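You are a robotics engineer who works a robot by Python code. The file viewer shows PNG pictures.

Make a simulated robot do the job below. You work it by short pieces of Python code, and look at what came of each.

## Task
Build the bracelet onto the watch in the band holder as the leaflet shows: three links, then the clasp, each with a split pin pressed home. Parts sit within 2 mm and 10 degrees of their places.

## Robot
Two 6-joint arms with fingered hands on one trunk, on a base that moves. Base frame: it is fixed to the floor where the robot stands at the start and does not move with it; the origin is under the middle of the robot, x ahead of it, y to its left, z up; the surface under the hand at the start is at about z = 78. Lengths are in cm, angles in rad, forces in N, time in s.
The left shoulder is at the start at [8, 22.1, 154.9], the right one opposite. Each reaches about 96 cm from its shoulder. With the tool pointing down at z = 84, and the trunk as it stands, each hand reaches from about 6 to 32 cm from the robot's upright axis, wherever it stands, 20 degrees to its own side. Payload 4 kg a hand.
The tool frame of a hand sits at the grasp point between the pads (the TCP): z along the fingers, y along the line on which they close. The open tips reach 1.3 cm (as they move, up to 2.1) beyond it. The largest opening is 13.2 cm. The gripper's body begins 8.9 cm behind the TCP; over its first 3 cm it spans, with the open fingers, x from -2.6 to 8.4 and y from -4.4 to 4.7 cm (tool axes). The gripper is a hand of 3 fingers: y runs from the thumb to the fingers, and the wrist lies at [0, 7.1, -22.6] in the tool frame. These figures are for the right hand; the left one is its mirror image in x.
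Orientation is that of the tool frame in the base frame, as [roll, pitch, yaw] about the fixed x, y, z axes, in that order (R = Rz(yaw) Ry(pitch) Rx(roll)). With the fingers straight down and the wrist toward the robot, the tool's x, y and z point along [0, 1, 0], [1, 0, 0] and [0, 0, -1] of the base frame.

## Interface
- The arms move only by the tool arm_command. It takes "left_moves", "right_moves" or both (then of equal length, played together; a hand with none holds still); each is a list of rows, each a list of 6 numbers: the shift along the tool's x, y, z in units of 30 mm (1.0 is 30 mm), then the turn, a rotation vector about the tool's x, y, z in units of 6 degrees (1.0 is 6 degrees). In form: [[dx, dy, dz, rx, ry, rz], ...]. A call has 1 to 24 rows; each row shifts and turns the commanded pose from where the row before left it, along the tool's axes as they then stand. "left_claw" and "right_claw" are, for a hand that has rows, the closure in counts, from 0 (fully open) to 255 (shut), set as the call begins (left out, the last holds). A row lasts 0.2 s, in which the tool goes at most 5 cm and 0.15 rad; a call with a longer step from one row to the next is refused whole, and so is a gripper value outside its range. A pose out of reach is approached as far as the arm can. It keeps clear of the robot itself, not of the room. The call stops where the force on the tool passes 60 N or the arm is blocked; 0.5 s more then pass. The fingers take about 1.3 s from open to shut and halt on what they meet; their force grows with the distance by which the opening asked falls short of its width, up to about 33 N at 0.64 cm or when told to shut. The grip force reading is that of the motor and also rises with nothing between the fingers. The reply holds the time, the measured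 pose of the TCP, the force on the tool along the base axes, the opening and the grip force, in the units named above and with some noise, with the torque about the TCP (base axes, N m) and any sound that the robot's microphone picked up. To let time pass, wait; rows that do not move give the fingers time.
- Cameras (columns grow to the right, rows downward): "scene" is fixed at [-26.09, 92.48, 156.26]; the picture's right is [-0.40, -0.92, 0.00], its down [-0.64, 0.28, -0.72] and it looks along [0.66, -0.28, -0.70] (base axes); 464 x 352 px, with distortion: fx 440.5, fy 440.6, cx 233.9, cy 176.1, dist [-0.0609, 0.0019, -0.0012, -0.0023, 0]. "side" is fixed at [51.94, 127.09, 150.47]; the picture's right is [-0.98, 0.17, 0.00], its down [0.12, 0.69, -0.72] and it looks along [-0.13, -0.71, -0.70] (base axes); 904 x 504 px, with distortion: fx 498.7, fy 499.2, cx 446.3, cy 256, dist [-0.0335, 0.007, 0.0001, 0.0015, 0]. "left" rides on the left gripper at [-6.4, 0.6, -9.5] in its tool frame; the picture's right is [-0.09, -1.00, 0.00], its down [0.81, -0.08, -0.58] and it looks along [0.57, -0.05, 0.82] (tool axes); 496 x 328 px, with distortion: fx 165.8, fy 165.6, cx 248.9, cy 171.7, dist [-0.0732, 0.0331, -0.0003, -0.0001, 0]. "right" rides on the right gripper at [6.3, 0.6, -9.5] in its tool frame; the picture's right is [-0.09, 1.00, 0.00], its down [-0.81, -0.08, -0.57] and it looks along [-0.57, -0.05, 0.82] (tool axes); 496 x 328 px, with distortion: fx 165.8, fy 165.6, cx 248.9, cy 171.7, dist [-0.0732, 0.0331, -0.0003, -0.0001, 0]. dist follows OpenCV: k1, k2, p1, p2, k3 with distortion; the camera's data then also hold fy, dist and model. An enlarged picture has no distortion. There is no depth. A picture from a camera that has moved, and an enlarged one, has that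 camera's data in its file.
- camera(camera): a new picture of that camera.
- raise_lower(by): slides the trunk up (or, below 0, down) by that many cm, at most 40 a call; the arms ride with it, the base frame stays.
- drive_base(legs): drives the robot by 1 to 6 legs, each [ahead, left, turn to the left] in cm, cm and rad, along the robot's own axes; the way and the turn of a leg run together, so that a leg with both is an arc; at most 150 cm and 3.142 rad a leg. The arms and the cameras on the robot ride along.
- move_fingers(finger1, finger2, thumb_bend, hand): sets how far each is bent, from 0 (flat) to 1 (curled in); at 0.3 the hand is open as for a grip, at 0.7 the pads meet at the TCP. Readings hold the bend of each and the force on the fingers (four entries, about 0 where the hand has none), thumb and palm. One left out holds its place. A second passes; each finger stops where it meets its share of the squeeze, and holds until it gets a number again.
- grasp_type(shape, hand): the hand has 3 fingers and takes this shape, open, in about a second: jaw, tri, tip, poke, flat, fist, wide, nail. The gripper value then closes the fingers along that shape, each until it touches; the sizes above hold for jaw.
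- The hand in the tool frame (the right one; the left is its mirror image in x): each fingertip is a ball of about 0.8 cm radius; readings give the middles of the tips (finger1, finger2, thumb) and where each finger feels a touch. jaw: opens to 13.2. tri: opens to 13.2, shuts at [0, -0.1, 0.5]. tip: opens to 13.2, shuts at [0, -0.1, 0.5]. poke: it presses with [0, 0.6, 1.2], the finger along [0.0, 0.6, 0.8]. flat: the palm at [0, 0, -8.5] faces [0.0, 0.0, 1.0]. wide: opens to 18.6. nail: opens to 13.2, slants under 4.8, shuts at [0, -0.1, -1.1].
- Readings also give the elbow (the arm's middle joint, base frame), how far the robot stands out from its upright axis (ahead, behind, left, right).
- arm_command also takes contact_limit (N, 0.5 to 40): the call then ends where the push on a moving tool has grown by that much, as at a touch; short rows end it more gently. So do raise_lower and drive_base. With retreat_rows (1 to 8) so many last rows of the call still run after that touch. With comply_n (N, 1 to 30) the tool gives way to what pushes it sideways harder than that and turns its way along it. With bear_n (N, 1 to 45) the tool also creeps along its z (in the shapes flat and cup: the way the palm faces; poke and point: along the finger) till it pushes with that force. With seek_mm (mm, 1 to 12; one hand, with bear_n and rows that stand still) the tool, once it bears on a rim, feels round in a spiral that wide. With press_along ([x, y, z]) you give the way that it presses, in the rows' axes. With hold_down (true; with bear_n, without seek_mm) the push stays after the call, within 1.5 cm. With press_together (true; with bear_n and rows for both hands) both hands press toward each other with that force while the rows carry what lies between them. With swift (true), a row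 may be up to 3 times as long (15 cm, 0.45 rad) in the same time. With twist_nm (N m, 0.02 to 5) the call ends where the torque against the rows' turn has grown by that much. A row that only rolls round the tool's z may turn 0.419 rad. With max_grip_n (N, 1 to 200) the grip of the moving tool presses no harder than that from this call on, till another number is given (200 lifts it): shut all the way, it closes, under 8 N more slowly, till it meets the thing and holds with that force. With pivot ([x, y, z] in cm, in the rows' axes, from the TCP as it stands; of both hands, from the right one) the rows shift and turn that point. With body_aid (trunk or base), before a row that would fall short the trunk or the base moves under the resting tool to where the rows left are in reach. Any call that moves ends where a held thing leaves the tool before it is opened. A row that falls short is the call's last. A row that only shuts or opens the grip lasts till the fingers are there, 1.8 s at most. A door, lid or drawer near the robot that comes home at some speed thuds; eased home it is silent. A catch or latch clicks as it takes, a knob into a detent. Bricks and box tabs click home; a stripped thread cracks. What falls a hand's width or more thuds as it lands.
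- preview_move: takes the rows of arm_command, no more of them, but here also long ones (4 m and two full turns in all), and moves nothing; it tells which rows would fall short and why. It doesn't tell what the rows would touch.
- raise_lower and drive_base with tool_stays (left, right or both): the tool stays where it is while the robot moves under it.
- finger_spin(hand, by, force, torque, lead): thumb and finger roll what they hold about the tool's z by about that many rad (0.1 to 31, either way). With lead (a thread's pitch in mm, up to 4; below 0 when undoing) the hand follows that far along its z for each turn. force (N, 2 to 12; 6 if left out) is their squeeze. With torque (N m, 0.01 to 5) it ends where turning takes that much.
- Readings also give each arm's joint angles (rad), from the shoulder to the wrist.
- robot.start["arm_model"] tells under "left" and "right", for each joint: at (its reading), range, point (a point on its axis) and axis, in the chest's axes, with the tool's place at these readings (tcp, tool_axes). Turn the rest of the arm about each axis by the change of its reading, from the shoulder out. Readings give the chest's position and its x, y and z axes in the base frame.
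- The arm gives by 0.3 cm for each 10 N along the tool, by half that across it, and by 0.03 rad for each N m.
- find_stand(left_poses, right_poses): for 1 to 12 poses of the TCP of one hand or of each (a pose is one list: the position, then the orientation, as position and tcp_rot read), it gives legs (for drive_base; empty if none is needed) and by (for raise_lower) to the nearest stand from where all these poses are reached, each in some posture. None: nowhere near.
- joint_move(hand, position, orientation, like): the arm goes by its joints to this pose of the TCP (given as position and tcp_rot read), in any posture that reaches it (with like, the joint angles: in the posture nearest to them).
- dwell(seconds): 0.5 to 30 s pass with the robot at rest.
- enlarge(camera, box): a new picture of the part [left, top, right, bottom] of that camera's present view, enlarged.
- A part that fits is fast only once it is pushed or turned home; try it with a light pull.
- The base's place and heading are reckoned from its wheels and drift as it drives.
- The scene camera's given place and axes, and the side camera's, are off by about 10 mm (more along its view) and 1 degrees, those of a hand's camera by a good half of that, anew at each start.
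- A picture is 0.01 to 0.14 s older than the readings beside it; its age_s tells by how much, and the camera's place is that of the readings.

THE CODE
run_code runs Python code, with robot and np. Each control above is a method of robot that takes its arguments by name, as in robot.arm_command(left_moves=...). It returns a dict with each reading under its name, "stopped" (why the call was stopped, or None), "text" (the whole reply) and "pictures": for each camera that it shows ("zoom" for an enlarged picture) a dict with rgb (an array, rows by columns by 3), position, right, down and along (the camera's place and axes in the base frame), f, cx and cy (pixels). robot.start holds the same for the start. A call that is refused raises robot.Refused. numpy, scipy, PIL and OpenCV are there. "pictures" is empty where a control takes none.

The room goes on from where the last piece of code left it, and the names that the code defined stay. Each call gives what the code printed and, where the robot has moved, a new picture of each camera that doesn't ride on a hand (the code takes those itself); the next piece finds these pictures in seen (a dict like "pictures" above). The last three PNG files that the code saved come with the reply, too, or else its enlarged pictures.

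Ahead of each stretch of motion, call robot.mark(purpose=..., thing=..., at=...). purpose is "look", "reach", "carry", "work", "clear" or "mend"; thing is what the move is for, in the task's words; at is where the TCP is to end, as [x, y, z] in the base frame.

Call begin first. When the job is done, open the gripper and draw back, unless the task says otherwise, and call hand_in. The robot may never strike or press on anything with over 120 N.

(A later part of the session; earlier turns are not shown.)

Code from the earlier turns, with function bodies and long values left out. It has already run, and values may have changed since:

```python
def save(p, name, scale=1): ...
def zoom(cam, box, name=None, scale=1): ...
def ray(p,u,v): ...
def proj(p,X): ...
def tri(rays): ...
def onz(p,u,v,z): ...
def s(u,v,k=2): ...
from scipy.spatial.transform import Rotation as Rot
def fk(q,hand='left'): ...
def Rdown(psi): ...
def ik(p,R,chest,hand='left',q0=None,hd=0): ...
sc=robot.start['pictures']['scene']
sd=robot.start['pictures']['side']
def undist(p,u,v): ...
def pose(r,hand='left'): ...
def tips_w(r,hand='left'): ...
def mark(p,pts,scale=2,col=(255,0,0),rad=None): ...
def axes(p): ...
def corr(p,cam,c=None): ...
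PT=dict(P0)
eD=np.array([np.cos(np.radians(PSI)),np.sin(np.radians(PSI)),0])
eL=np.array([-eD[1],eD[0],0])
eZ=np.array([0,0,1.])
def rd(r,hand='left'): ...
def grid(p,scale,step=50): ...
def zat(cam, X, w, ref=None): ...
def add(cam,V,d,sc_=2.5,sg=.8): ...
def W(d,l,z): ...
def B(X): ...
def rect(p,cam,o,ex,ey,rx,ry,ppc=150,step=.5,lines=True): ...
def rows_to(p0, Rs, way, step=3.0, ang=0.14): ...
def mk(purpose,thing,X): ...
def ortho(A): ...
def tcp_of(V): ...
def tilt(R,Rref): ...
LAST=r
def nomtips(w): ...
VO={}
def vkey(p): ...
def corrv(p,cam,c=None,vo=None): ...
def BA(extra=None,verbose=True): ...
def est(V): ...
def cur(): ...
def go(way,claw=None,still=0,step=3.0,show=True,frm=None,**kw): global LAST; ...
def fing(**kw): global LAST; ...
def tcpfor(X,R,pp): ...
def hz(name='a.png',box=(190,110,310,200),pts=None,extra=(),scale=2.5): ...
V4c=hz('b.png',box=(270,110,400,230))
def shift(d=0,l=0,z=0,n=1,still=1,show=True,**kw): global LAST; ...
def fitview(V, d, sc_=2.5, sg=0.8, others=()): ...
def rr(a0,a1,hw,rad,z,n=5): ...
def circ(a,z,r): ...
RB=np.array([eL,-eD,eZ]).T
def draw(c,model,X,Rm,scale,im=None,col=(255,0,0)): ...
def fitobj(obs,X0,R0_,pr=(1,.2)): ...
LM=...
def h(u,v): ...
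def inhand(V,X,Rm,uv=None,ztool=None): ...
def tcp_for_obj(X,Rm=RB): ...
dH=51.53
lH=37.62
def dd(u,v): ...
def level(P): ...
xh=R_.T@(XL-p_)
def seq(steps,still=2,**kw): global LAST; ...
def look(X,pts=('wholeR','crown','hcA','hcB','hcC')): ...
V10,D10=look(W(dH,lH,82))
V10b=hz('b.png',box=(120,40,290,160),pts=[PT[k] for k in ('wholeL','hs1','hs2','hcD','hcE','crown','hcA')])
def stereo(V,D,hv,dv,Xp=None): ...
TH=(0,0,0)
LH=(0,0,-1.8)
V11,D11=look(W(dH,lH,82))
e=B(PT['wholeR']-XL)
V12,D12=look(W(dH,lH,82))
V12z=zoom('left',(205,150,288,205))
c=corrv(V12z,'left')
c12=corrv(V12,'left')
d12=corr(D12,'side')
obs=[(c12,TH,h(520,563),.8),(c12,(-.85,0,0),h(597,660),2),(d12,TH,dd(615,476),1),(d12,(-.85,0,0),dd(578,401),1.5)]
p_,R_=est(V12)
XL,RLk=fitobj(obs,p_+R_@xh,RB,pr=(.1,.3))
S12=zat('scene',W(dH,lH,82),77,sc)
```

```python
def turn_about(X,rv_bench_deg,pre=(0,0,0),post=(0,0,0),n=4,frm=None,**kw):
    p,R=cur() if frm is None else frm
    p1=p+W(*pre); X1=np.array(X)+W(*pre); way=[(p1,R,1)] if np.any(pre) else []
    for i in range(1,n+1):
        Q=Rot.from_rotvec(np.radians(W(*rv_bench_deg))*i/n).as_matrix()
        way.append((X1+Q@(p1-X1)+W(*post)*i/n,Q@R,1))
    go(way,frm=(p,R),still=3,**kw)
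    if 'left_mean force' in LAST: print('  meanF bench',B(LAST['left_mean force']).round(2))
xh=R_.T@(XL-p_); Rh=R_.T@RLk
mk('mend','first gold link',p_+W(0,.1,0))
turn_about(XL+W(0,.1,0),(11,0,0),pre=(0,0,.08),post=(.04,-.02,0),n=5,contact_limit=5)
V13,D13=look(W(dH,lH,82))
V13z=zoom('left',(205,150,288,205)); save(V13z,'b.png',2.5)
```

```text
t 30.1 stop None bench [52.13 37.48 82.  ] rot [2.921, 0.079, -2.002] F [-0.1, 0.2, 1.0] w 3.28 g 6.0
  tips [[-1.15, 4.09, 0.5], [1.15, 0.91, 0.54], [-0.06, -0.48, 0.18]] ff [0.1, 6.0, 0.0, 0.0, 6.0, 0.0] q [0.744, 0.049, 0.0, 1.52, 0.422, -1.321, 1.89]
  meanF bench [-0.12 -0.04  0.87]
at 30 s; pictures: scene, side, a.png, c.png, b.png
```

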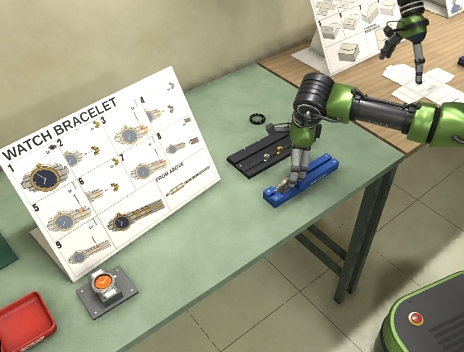

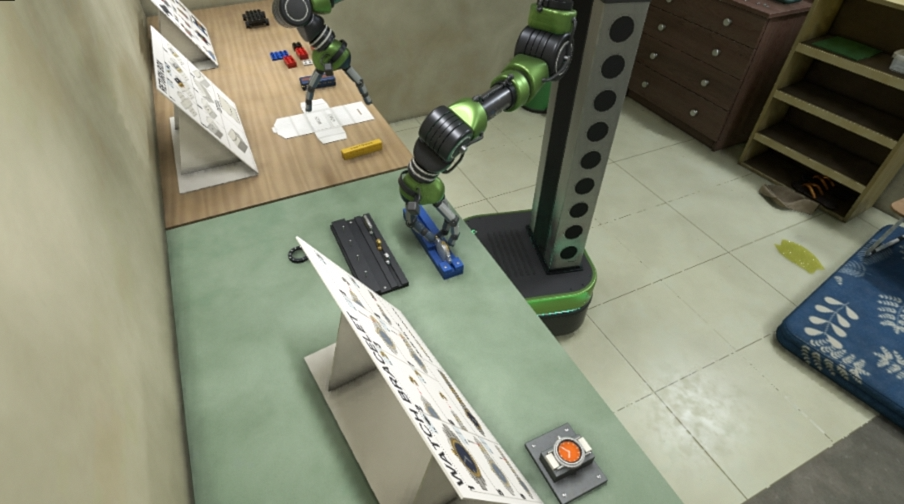

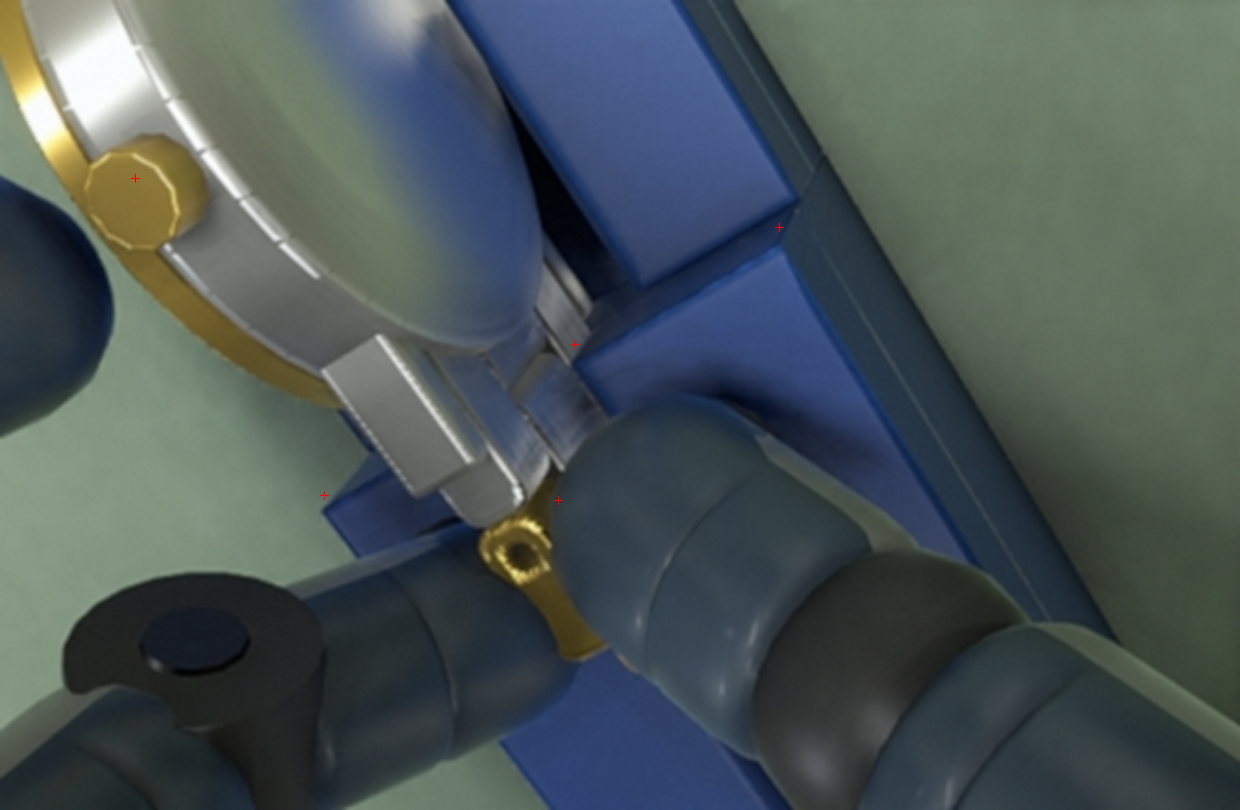

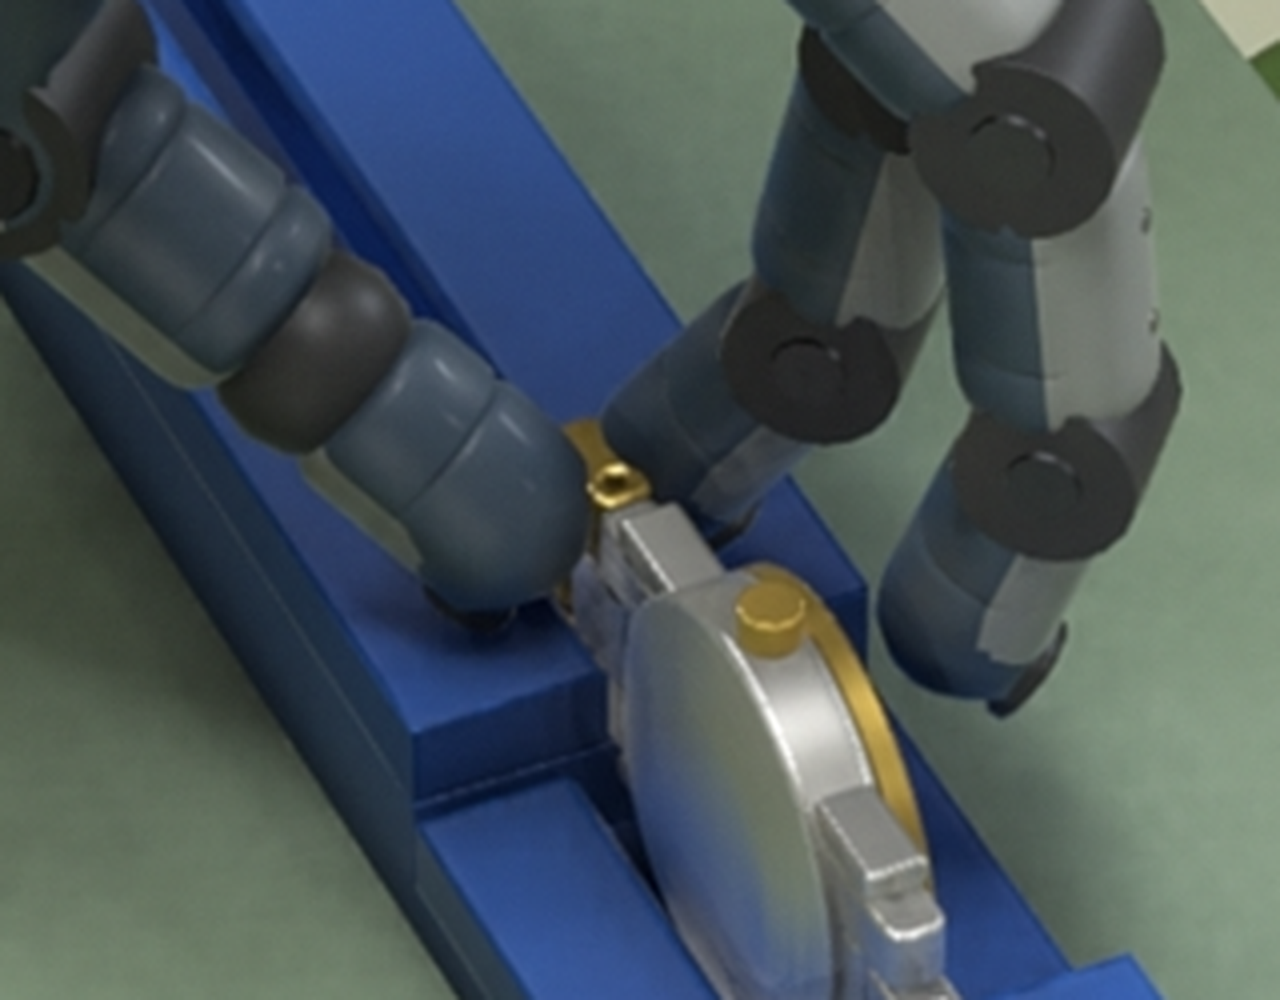

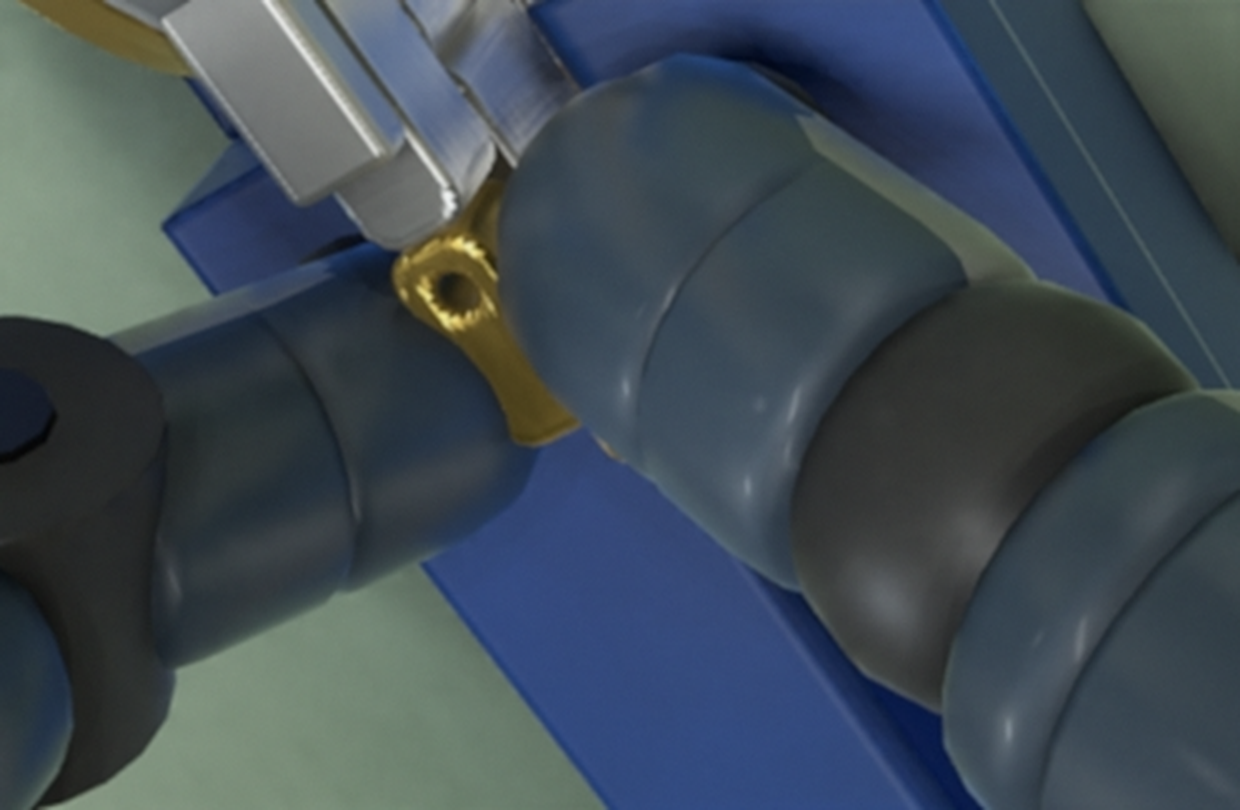

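```python
fitview(V13,{'crown':(132,198),'hcA':(780,246),'hcB':(575,363),'hcC':(323,511)})
c=corrv(V13z,'left'); c13=corrv(V13,'left'); d13=corr(D13,'side')
obs=[(c,TH,h(452,291),1),(c,(-.85,0,0),h(562,433),2),(d13,TH,dd(616,482),1),(d13,(-.85,0,0),dd(573,421),1.5)]
p_,R_=est(V13); print('pred',B(p_+R_@xh).round(2),tilt(R_@Rh,RB))
XL,RLk=fitobj(obs,p_+R_@xh,RB,pr=(.1,.1))
im=draw(c,LM,XL,RLk,2.5); save(draw(c,LM[:1]+LM[6:7],PT['wholeR']+[0,0,.73],RB,2.5,im,(0,255,0)),'a.png')
```

```text
view off [ 0.031  0.074 -0.09 ] res [ 0.3  0.5 -0.1 -0.4 -0.2 -0.7 -0.1  0.3]
pred [51.51 37.62 82.22] [-0.26 -0.45  1.06]
obj [51.51 37.65 82.17] rot about D,L,Z [-1.7  -0.    2.51] sd [0.02 0.02 0.05] [3.5 5.6 2.3] res [ 0.   0.3 -0.7 -0.3 -0.5  0.1 -0.6  0.3]
at 30 s; pictures: a.png
```

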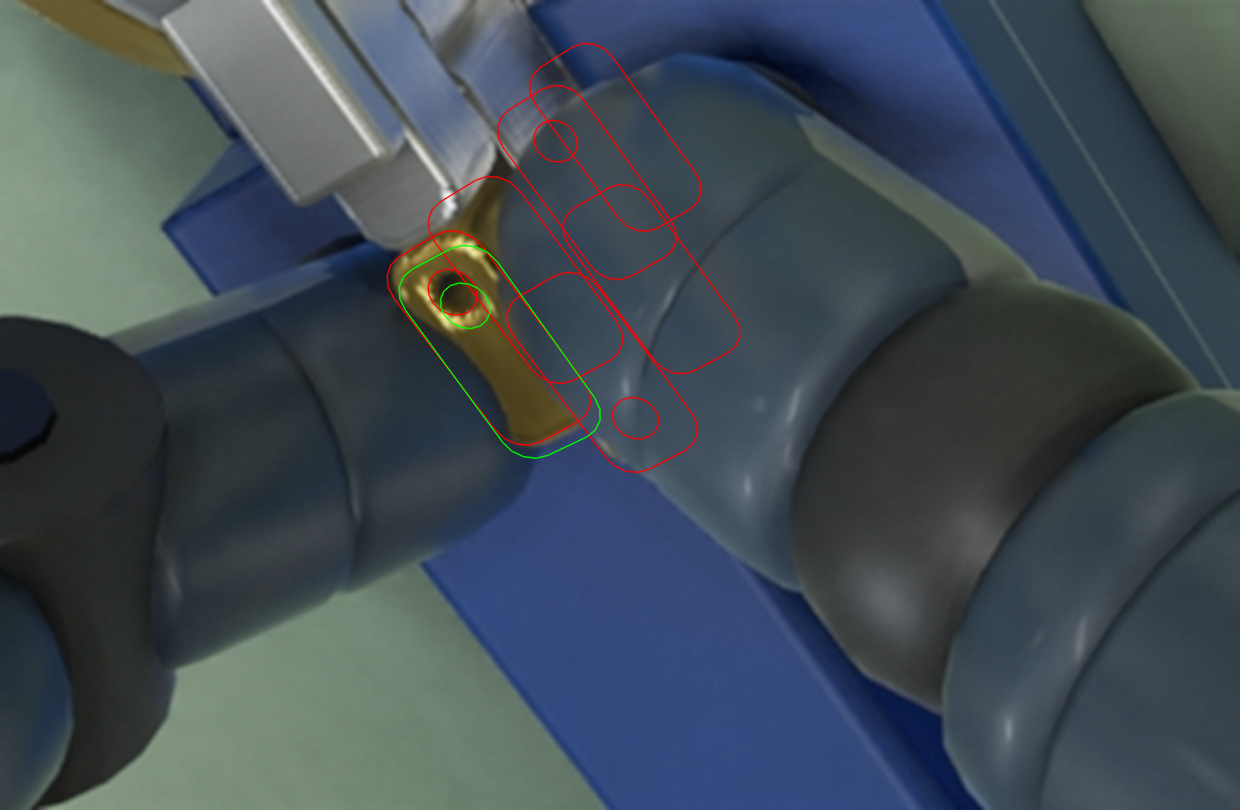

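```python
mk('clear','first gold link',p_)
fing(finger2=.665,thumb_bend=.675)
V14,D14=look(W(dH,lH,82))
V14z=zoom('left',(205,140,288,195)); VO[vkey(V14z)]=VO[vkey(V13)]
c=corrv(V14z,'left'); save(draw(c,LM,PT['wholeR']+[0,0,.70],RB,2.5,None,(0,255,0)),'b.png')
```

```text
t 31.5 stop None bench [52.1  37.42 82.29] rot [2.923, 0.081, -2.002] F [0.6, 0.6, 5.3] w 3.97 g 2.7
  tips [[-1.15, 4.09, 0.5], [1.27, 1.43, 0.54], [-0.02, -1.18, 0.35]] ff [0.1, 0.0, 0.1, 0.0, 5.2, 0.1] q [0.744, 0.049, 0.0, 1.524, 0.424, -1.325, 1.89]
  bend [0.5, 0.66, 0.68] [('left_touch', [None, None, [0.48, -1.27, 1.54]])]
at 32 s; pictures: scene, side, a.png, c.png, b.png
```

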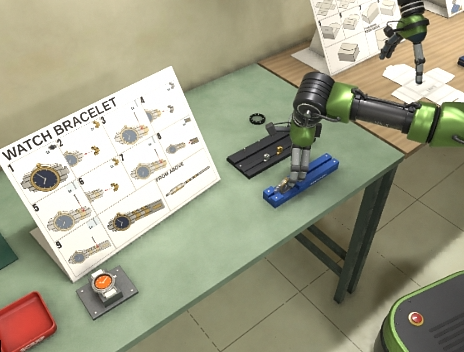

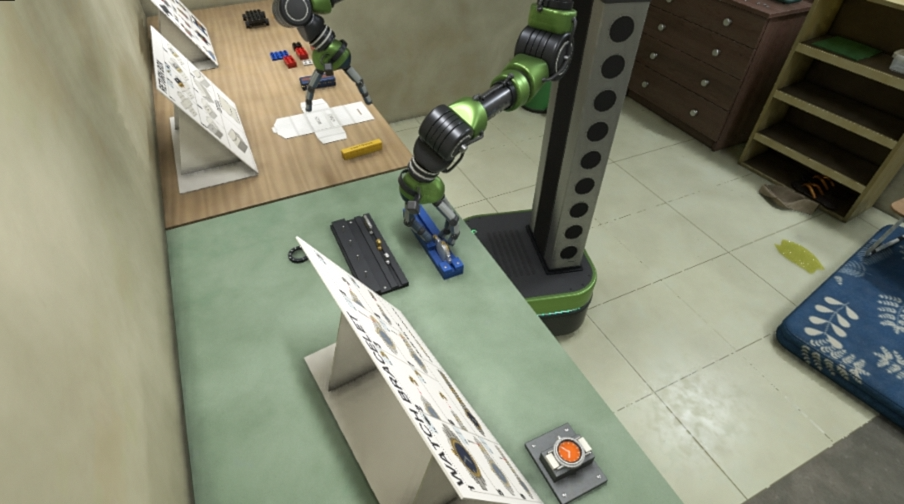

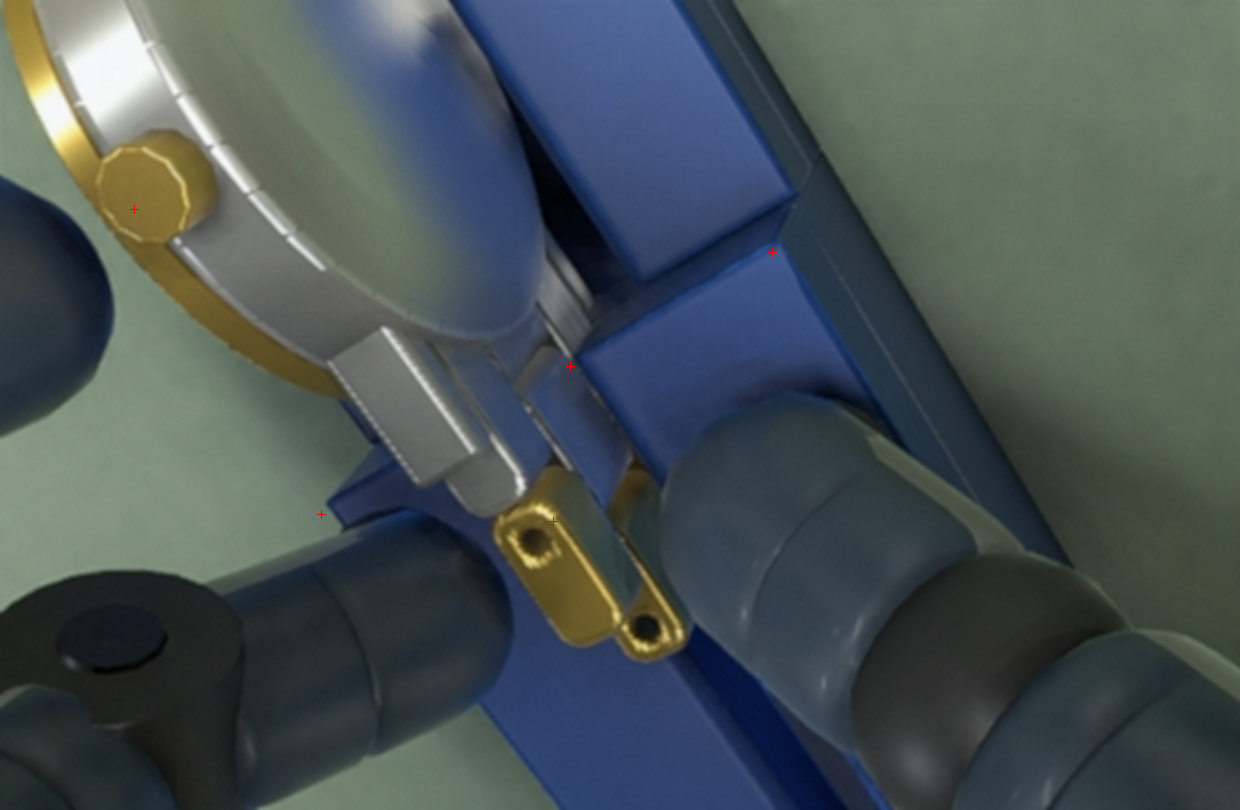

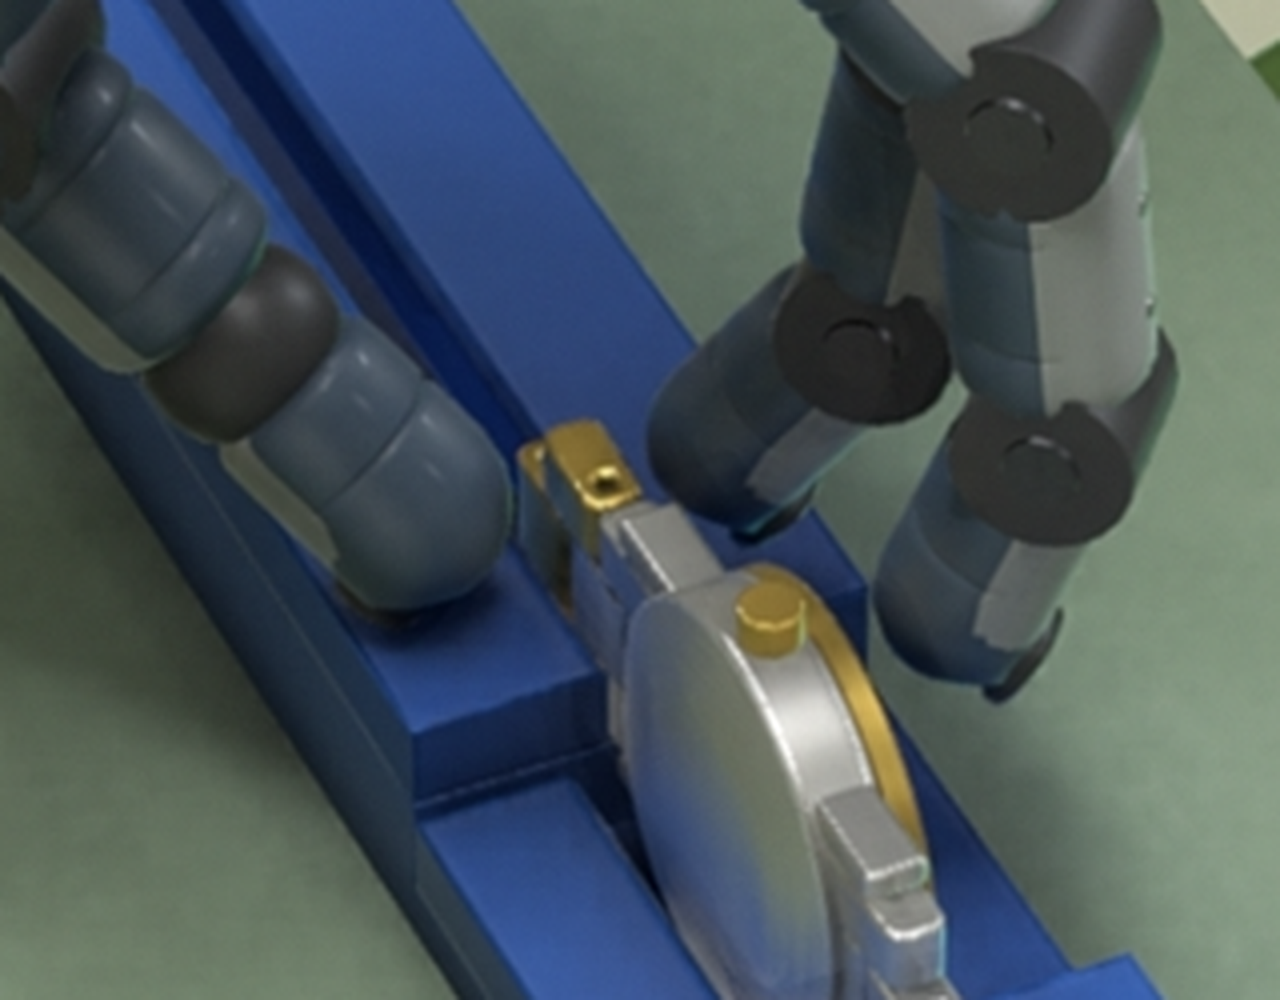

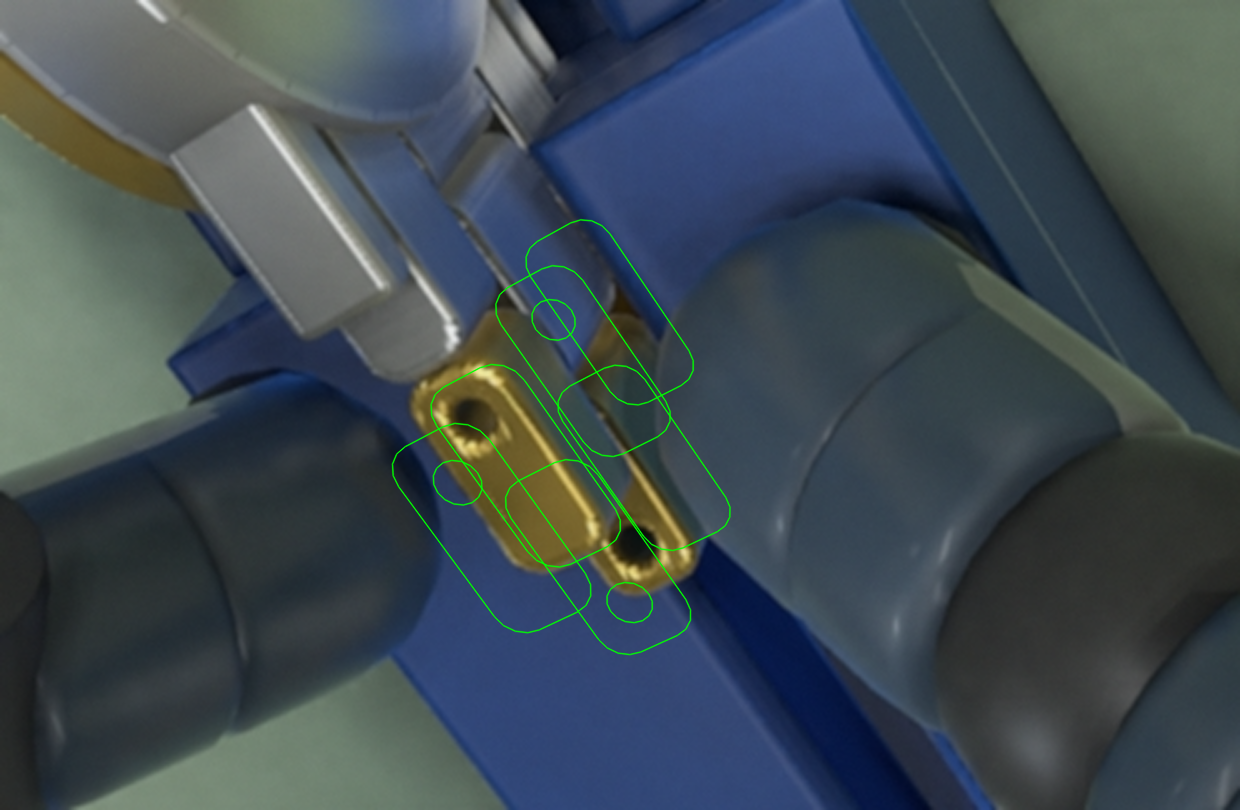

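```python
fitview(V14,{'crown':(142,193),'hcA':(778,242),'hcB':(580,358),'hcC':(329,503)})
c=corrv(V14z,'left'); d14=corr(D14,'side'); TB=(-1.2,0,-.68)
obs=[(c,TH,h(474,420),1),(c,TB,h(632,543),1),(d14,TH,dd(604,481),1)]
XL,RLk=fitobj(obs,PT['wholeR']+[0,0,.72],RB,pr=(.1,.03)); print('tab hole',B(XL+RLk@TB).round(2))
im=draw(c,LM,XL,RLk,2.5); save(draw(c,LM[:1]+LM[6:7],PT['wholeR']+[0,0,.72],RB,2.5,im,(0,255,0)),'a.png')
# pin geometry
Sp=zat('scene',PT['pin1']-[0,0,.8],77,sc); Dp=zat('side',PT['pin1']-[0,0,.8],150,sd)
b=B(PT['pin1'])
save(np.hstack([rect(Sp,'scene',W(b[0],0,0),eL,eZ,(b[1]+1,b[1]-1),(82,79),250,.2),rect(Dp,'side',W(0,b[1],0),eD,eZ,(b[0]+1,b[0]-1),(82,79),250,.2)]),'b.png')
save(np.hstack([rect(V4c,'left',W(0,b[1],0),eD,eZ,(b[0]+1,b[0]-1),(82,79),250,.2)]),'c.png')
```

```text
view off [-0.067 -0.038  0.037] res [ 0.5  0.7  0.8 -0.4 -1.1 -0.9 -0.5  0.6]
obj [51.62 37.65 82.18] rot about D,L,Z [ 1.35  1.17 -2.06] sd [0.02 0.03 0.05] [0.8 1.5 1.1] res [-0.7  0.2  0.6  0.2 -0.3  0.8]
tab hole [51.57 36.47 81.48]
at 32 s; pictures: a.png, b.png, c.png
```

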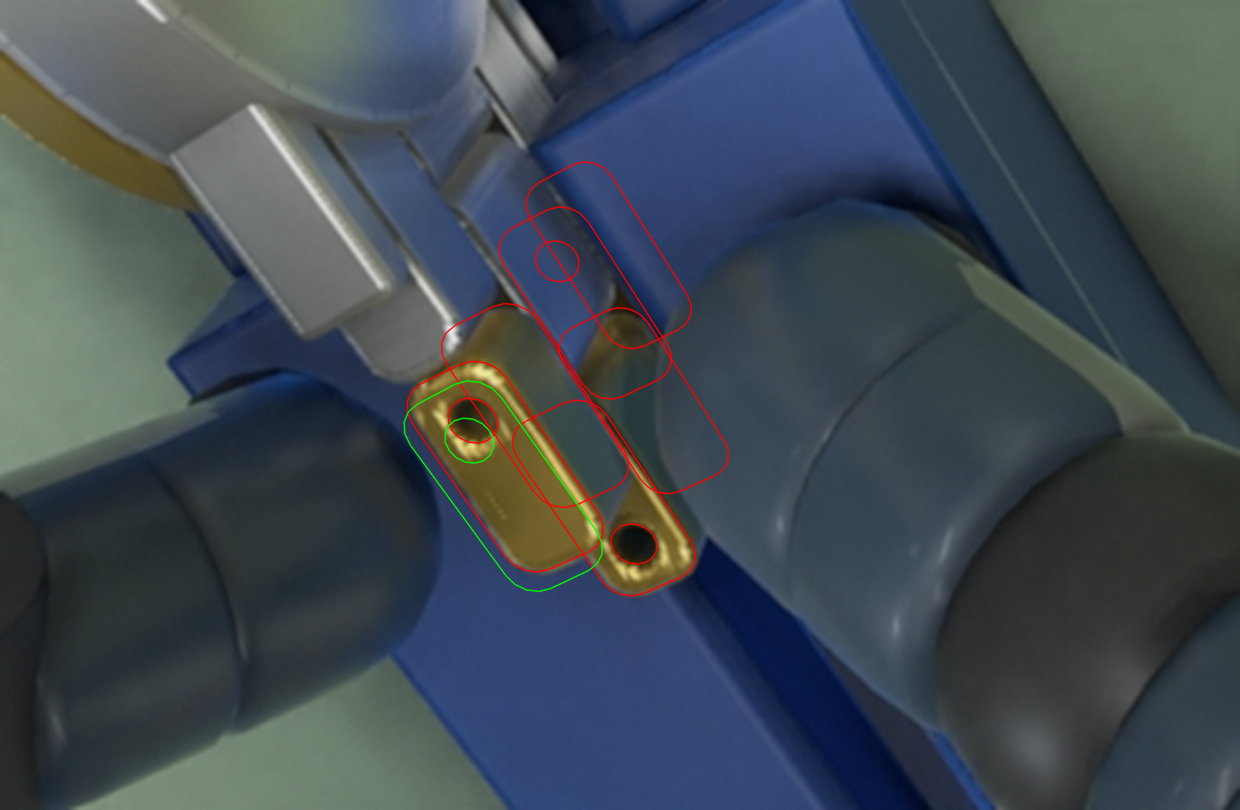

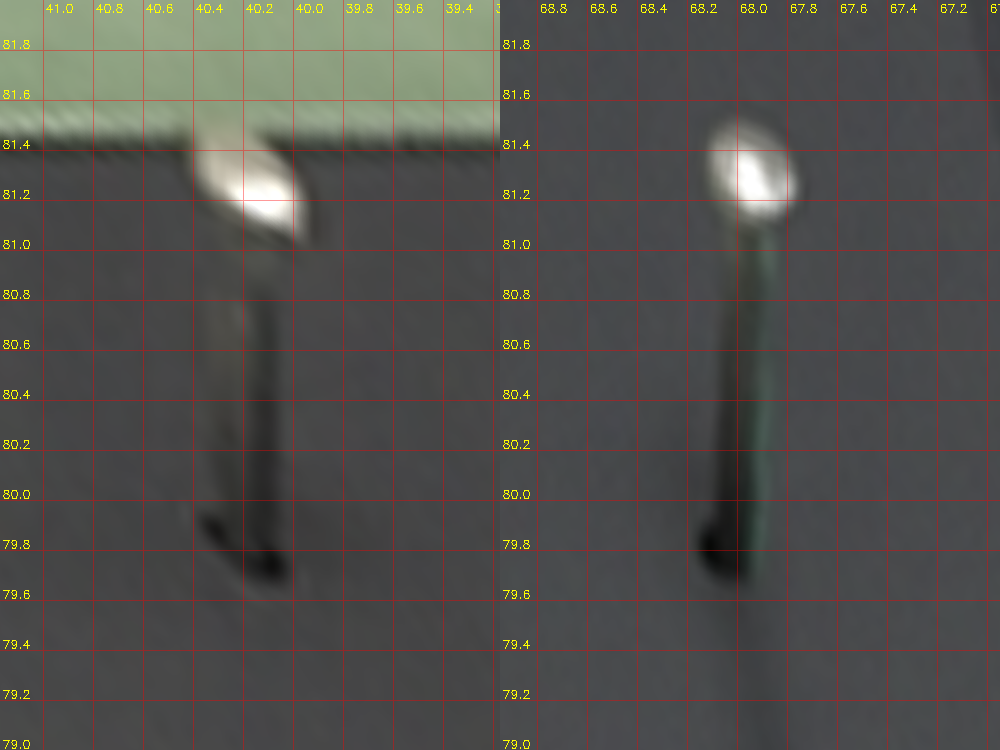

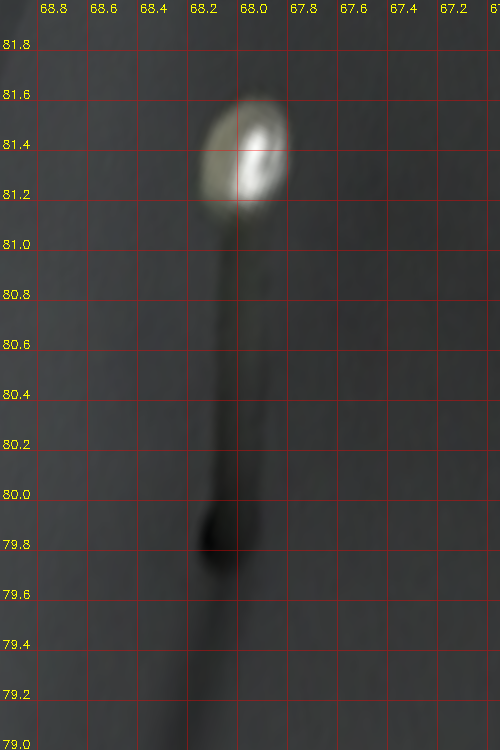

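```python
XL1=XL.copy()
A1=zoom('scene',[140,50,240,200]); A2=zoom('side',[270,220,420,310]); 
Xs=[np.array([49.0,65.8,78.3]),np.array([63,71.6,104.3])]
save(mark(corr(A1,'scene'),Xs+[(Xs[0]+Xs[1])/2],2.5),'a.png'); save(mark(corr(A2,'side'),Xs+[(Xs[0]+Xs[1])/2],1.3),'b.png')
Vw=zoom('left',[200,0,496,150]); save(mark(corrv(Vw,'left'),Xs+[(Xs[0]+Xs[1])/2],2),'c.png')
```

```text
at 32 s; pictures: a.png, b.png, c.png
```

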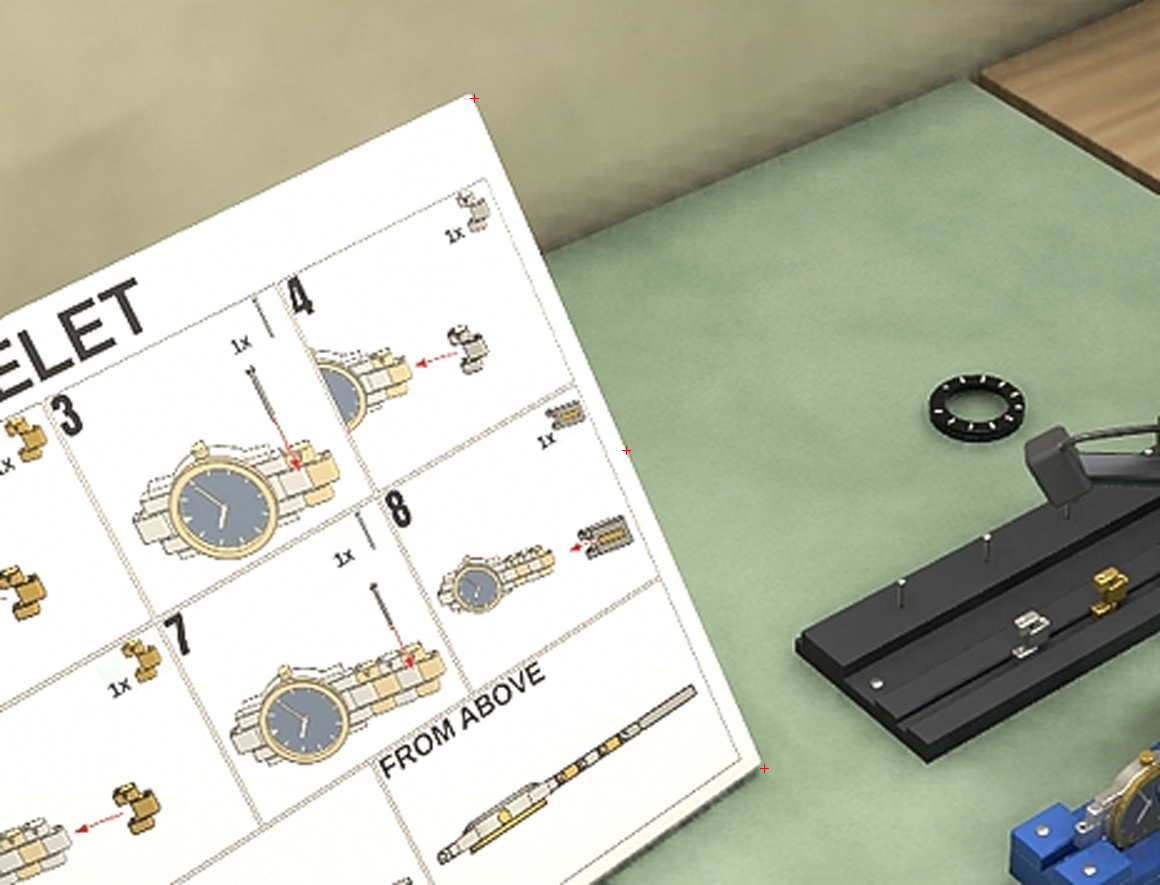

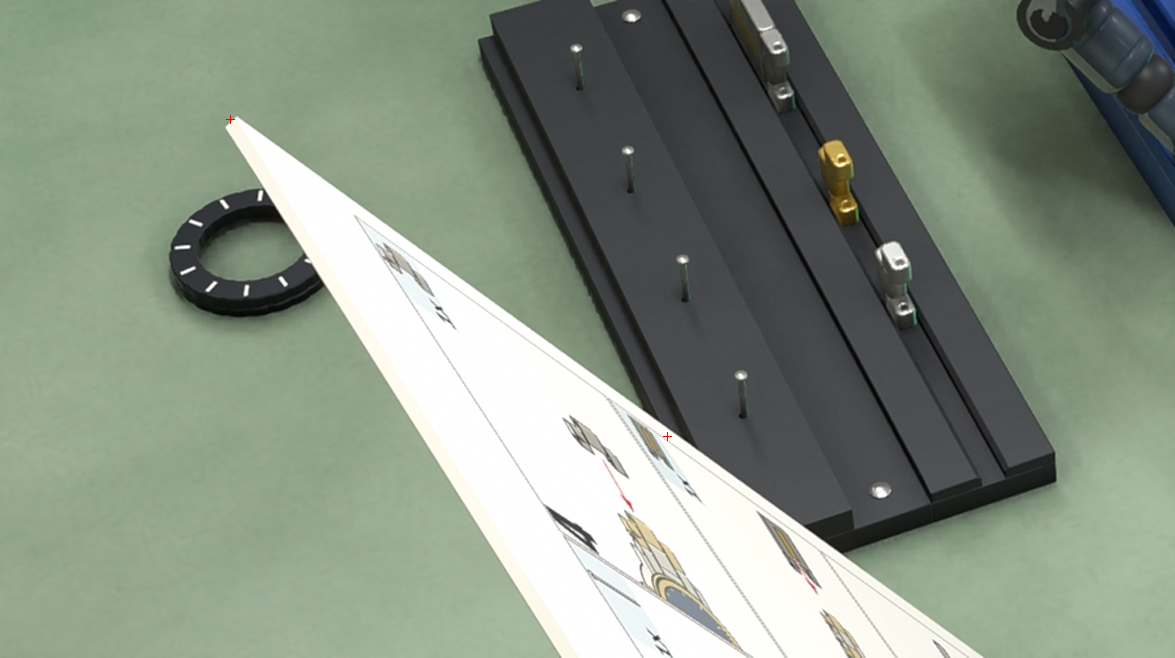

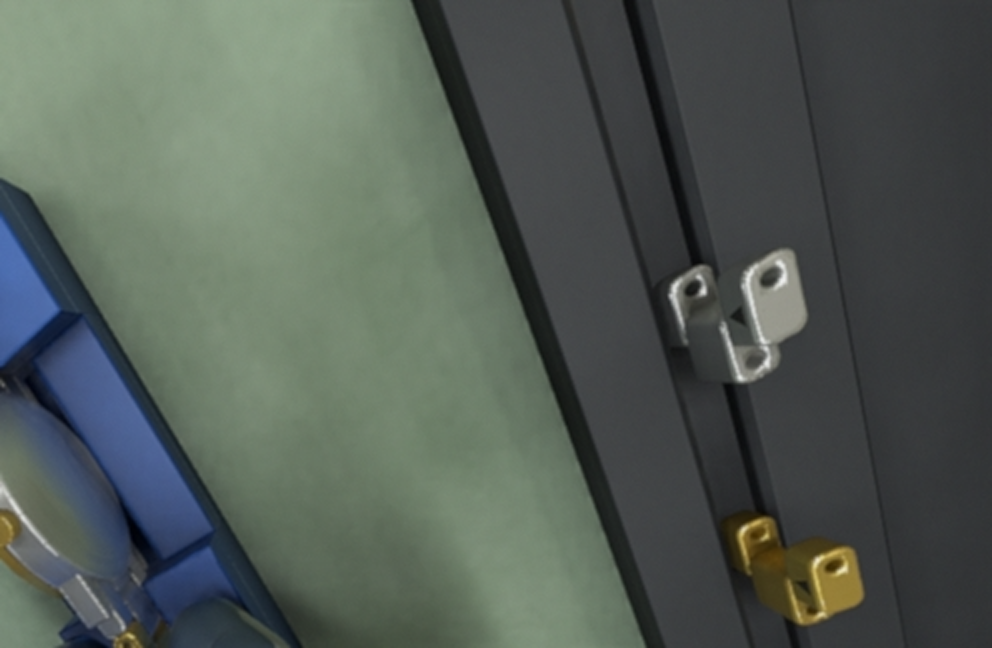

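```python
RP=Rdown(160); PPIN=np.array([.605,-.36,.36])
p_,R_=est(V14)
Gp=PT['pin1'].copy(); Gp[2]=81.05; Tp=tcpfor(Gp,RP,PPIN); print(B(Tp))
mk('clear','first gold link',p_+[0,0,3.2])
seq([(0,0,1.6,2)],still=0)
mk('reach','first pin',Tp)
go([(p_+W(.5,0,3.3),R_,1),(Tp+W(-6,-1,4.2),RP,4),(Tp+[0,0,2.0],RP,3)],still=1)
fing(finger2=.70,thumb_bend=.665)
P1=hz('a.png',box=(190,115,300,195)); P1b=hz('b.png',box=(130,60,330,230))
Dp=zat('side',Gp,150,sd); save(Dp['rgb'][130:380,300:620],'c.png',4)
```

```text
[68.00630204 40.8721598  81.41      ]
t 32.6 stop None bench [52.14 37.44 83.65] rot [2.921, 0.081, -2.004] F [-0.3, 0.3, 0.6] w 4.16 g 0.0
  tips [[-1.15, 4.09, 0.5], [1.27, 1.43, 0.54], [0.07, -1.43, 0.4]] ff [0.0, 0.0, 0.0, 0.1, 0.0, 0.0] q [0.742, 0.044, 0.0, 1.573, 0.419, -1.363, 1.909]
   None []
t 34.7 stop None bench [67.72 40.92 83.36] rot [3.14, -0.003, -1.917] F [-0.3, 0.3, 0.5] w 4.16 g 0.0
  tips [[-1.15, 4.09, 0.5], [1.27, 1.43, 0.54], [0.07, -1.43, 0.4]] ff [0.0, 0.1, 0.0, 0.0, 0.1, 0.1] q [0.763, 0.51, 0.0, 0.887, 0.684, -1.141, 1.82]
t 35.6 stop None bench [67.68 40.89 83.4 ] rot [3.139, -0.001, -1.916] F [1.0, -1.1, 0.2] w 4.3 g 0.1
  tips [[-1.15, 4.09, 0.5], [1.19, 0.86, 0.44], [-0.01, -1.58, 0.37]] ff [0.0, 0.1, 0.0, 0.0, 0.0, 0.0] q [0.763, 0.508, 0.0, 0.888, 0.684, -1.14, 1.819]
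  bend [0.5, 0.7, 0.66] []
at 36 s; pictures: scene, side, a.png, b.png, c.png
```

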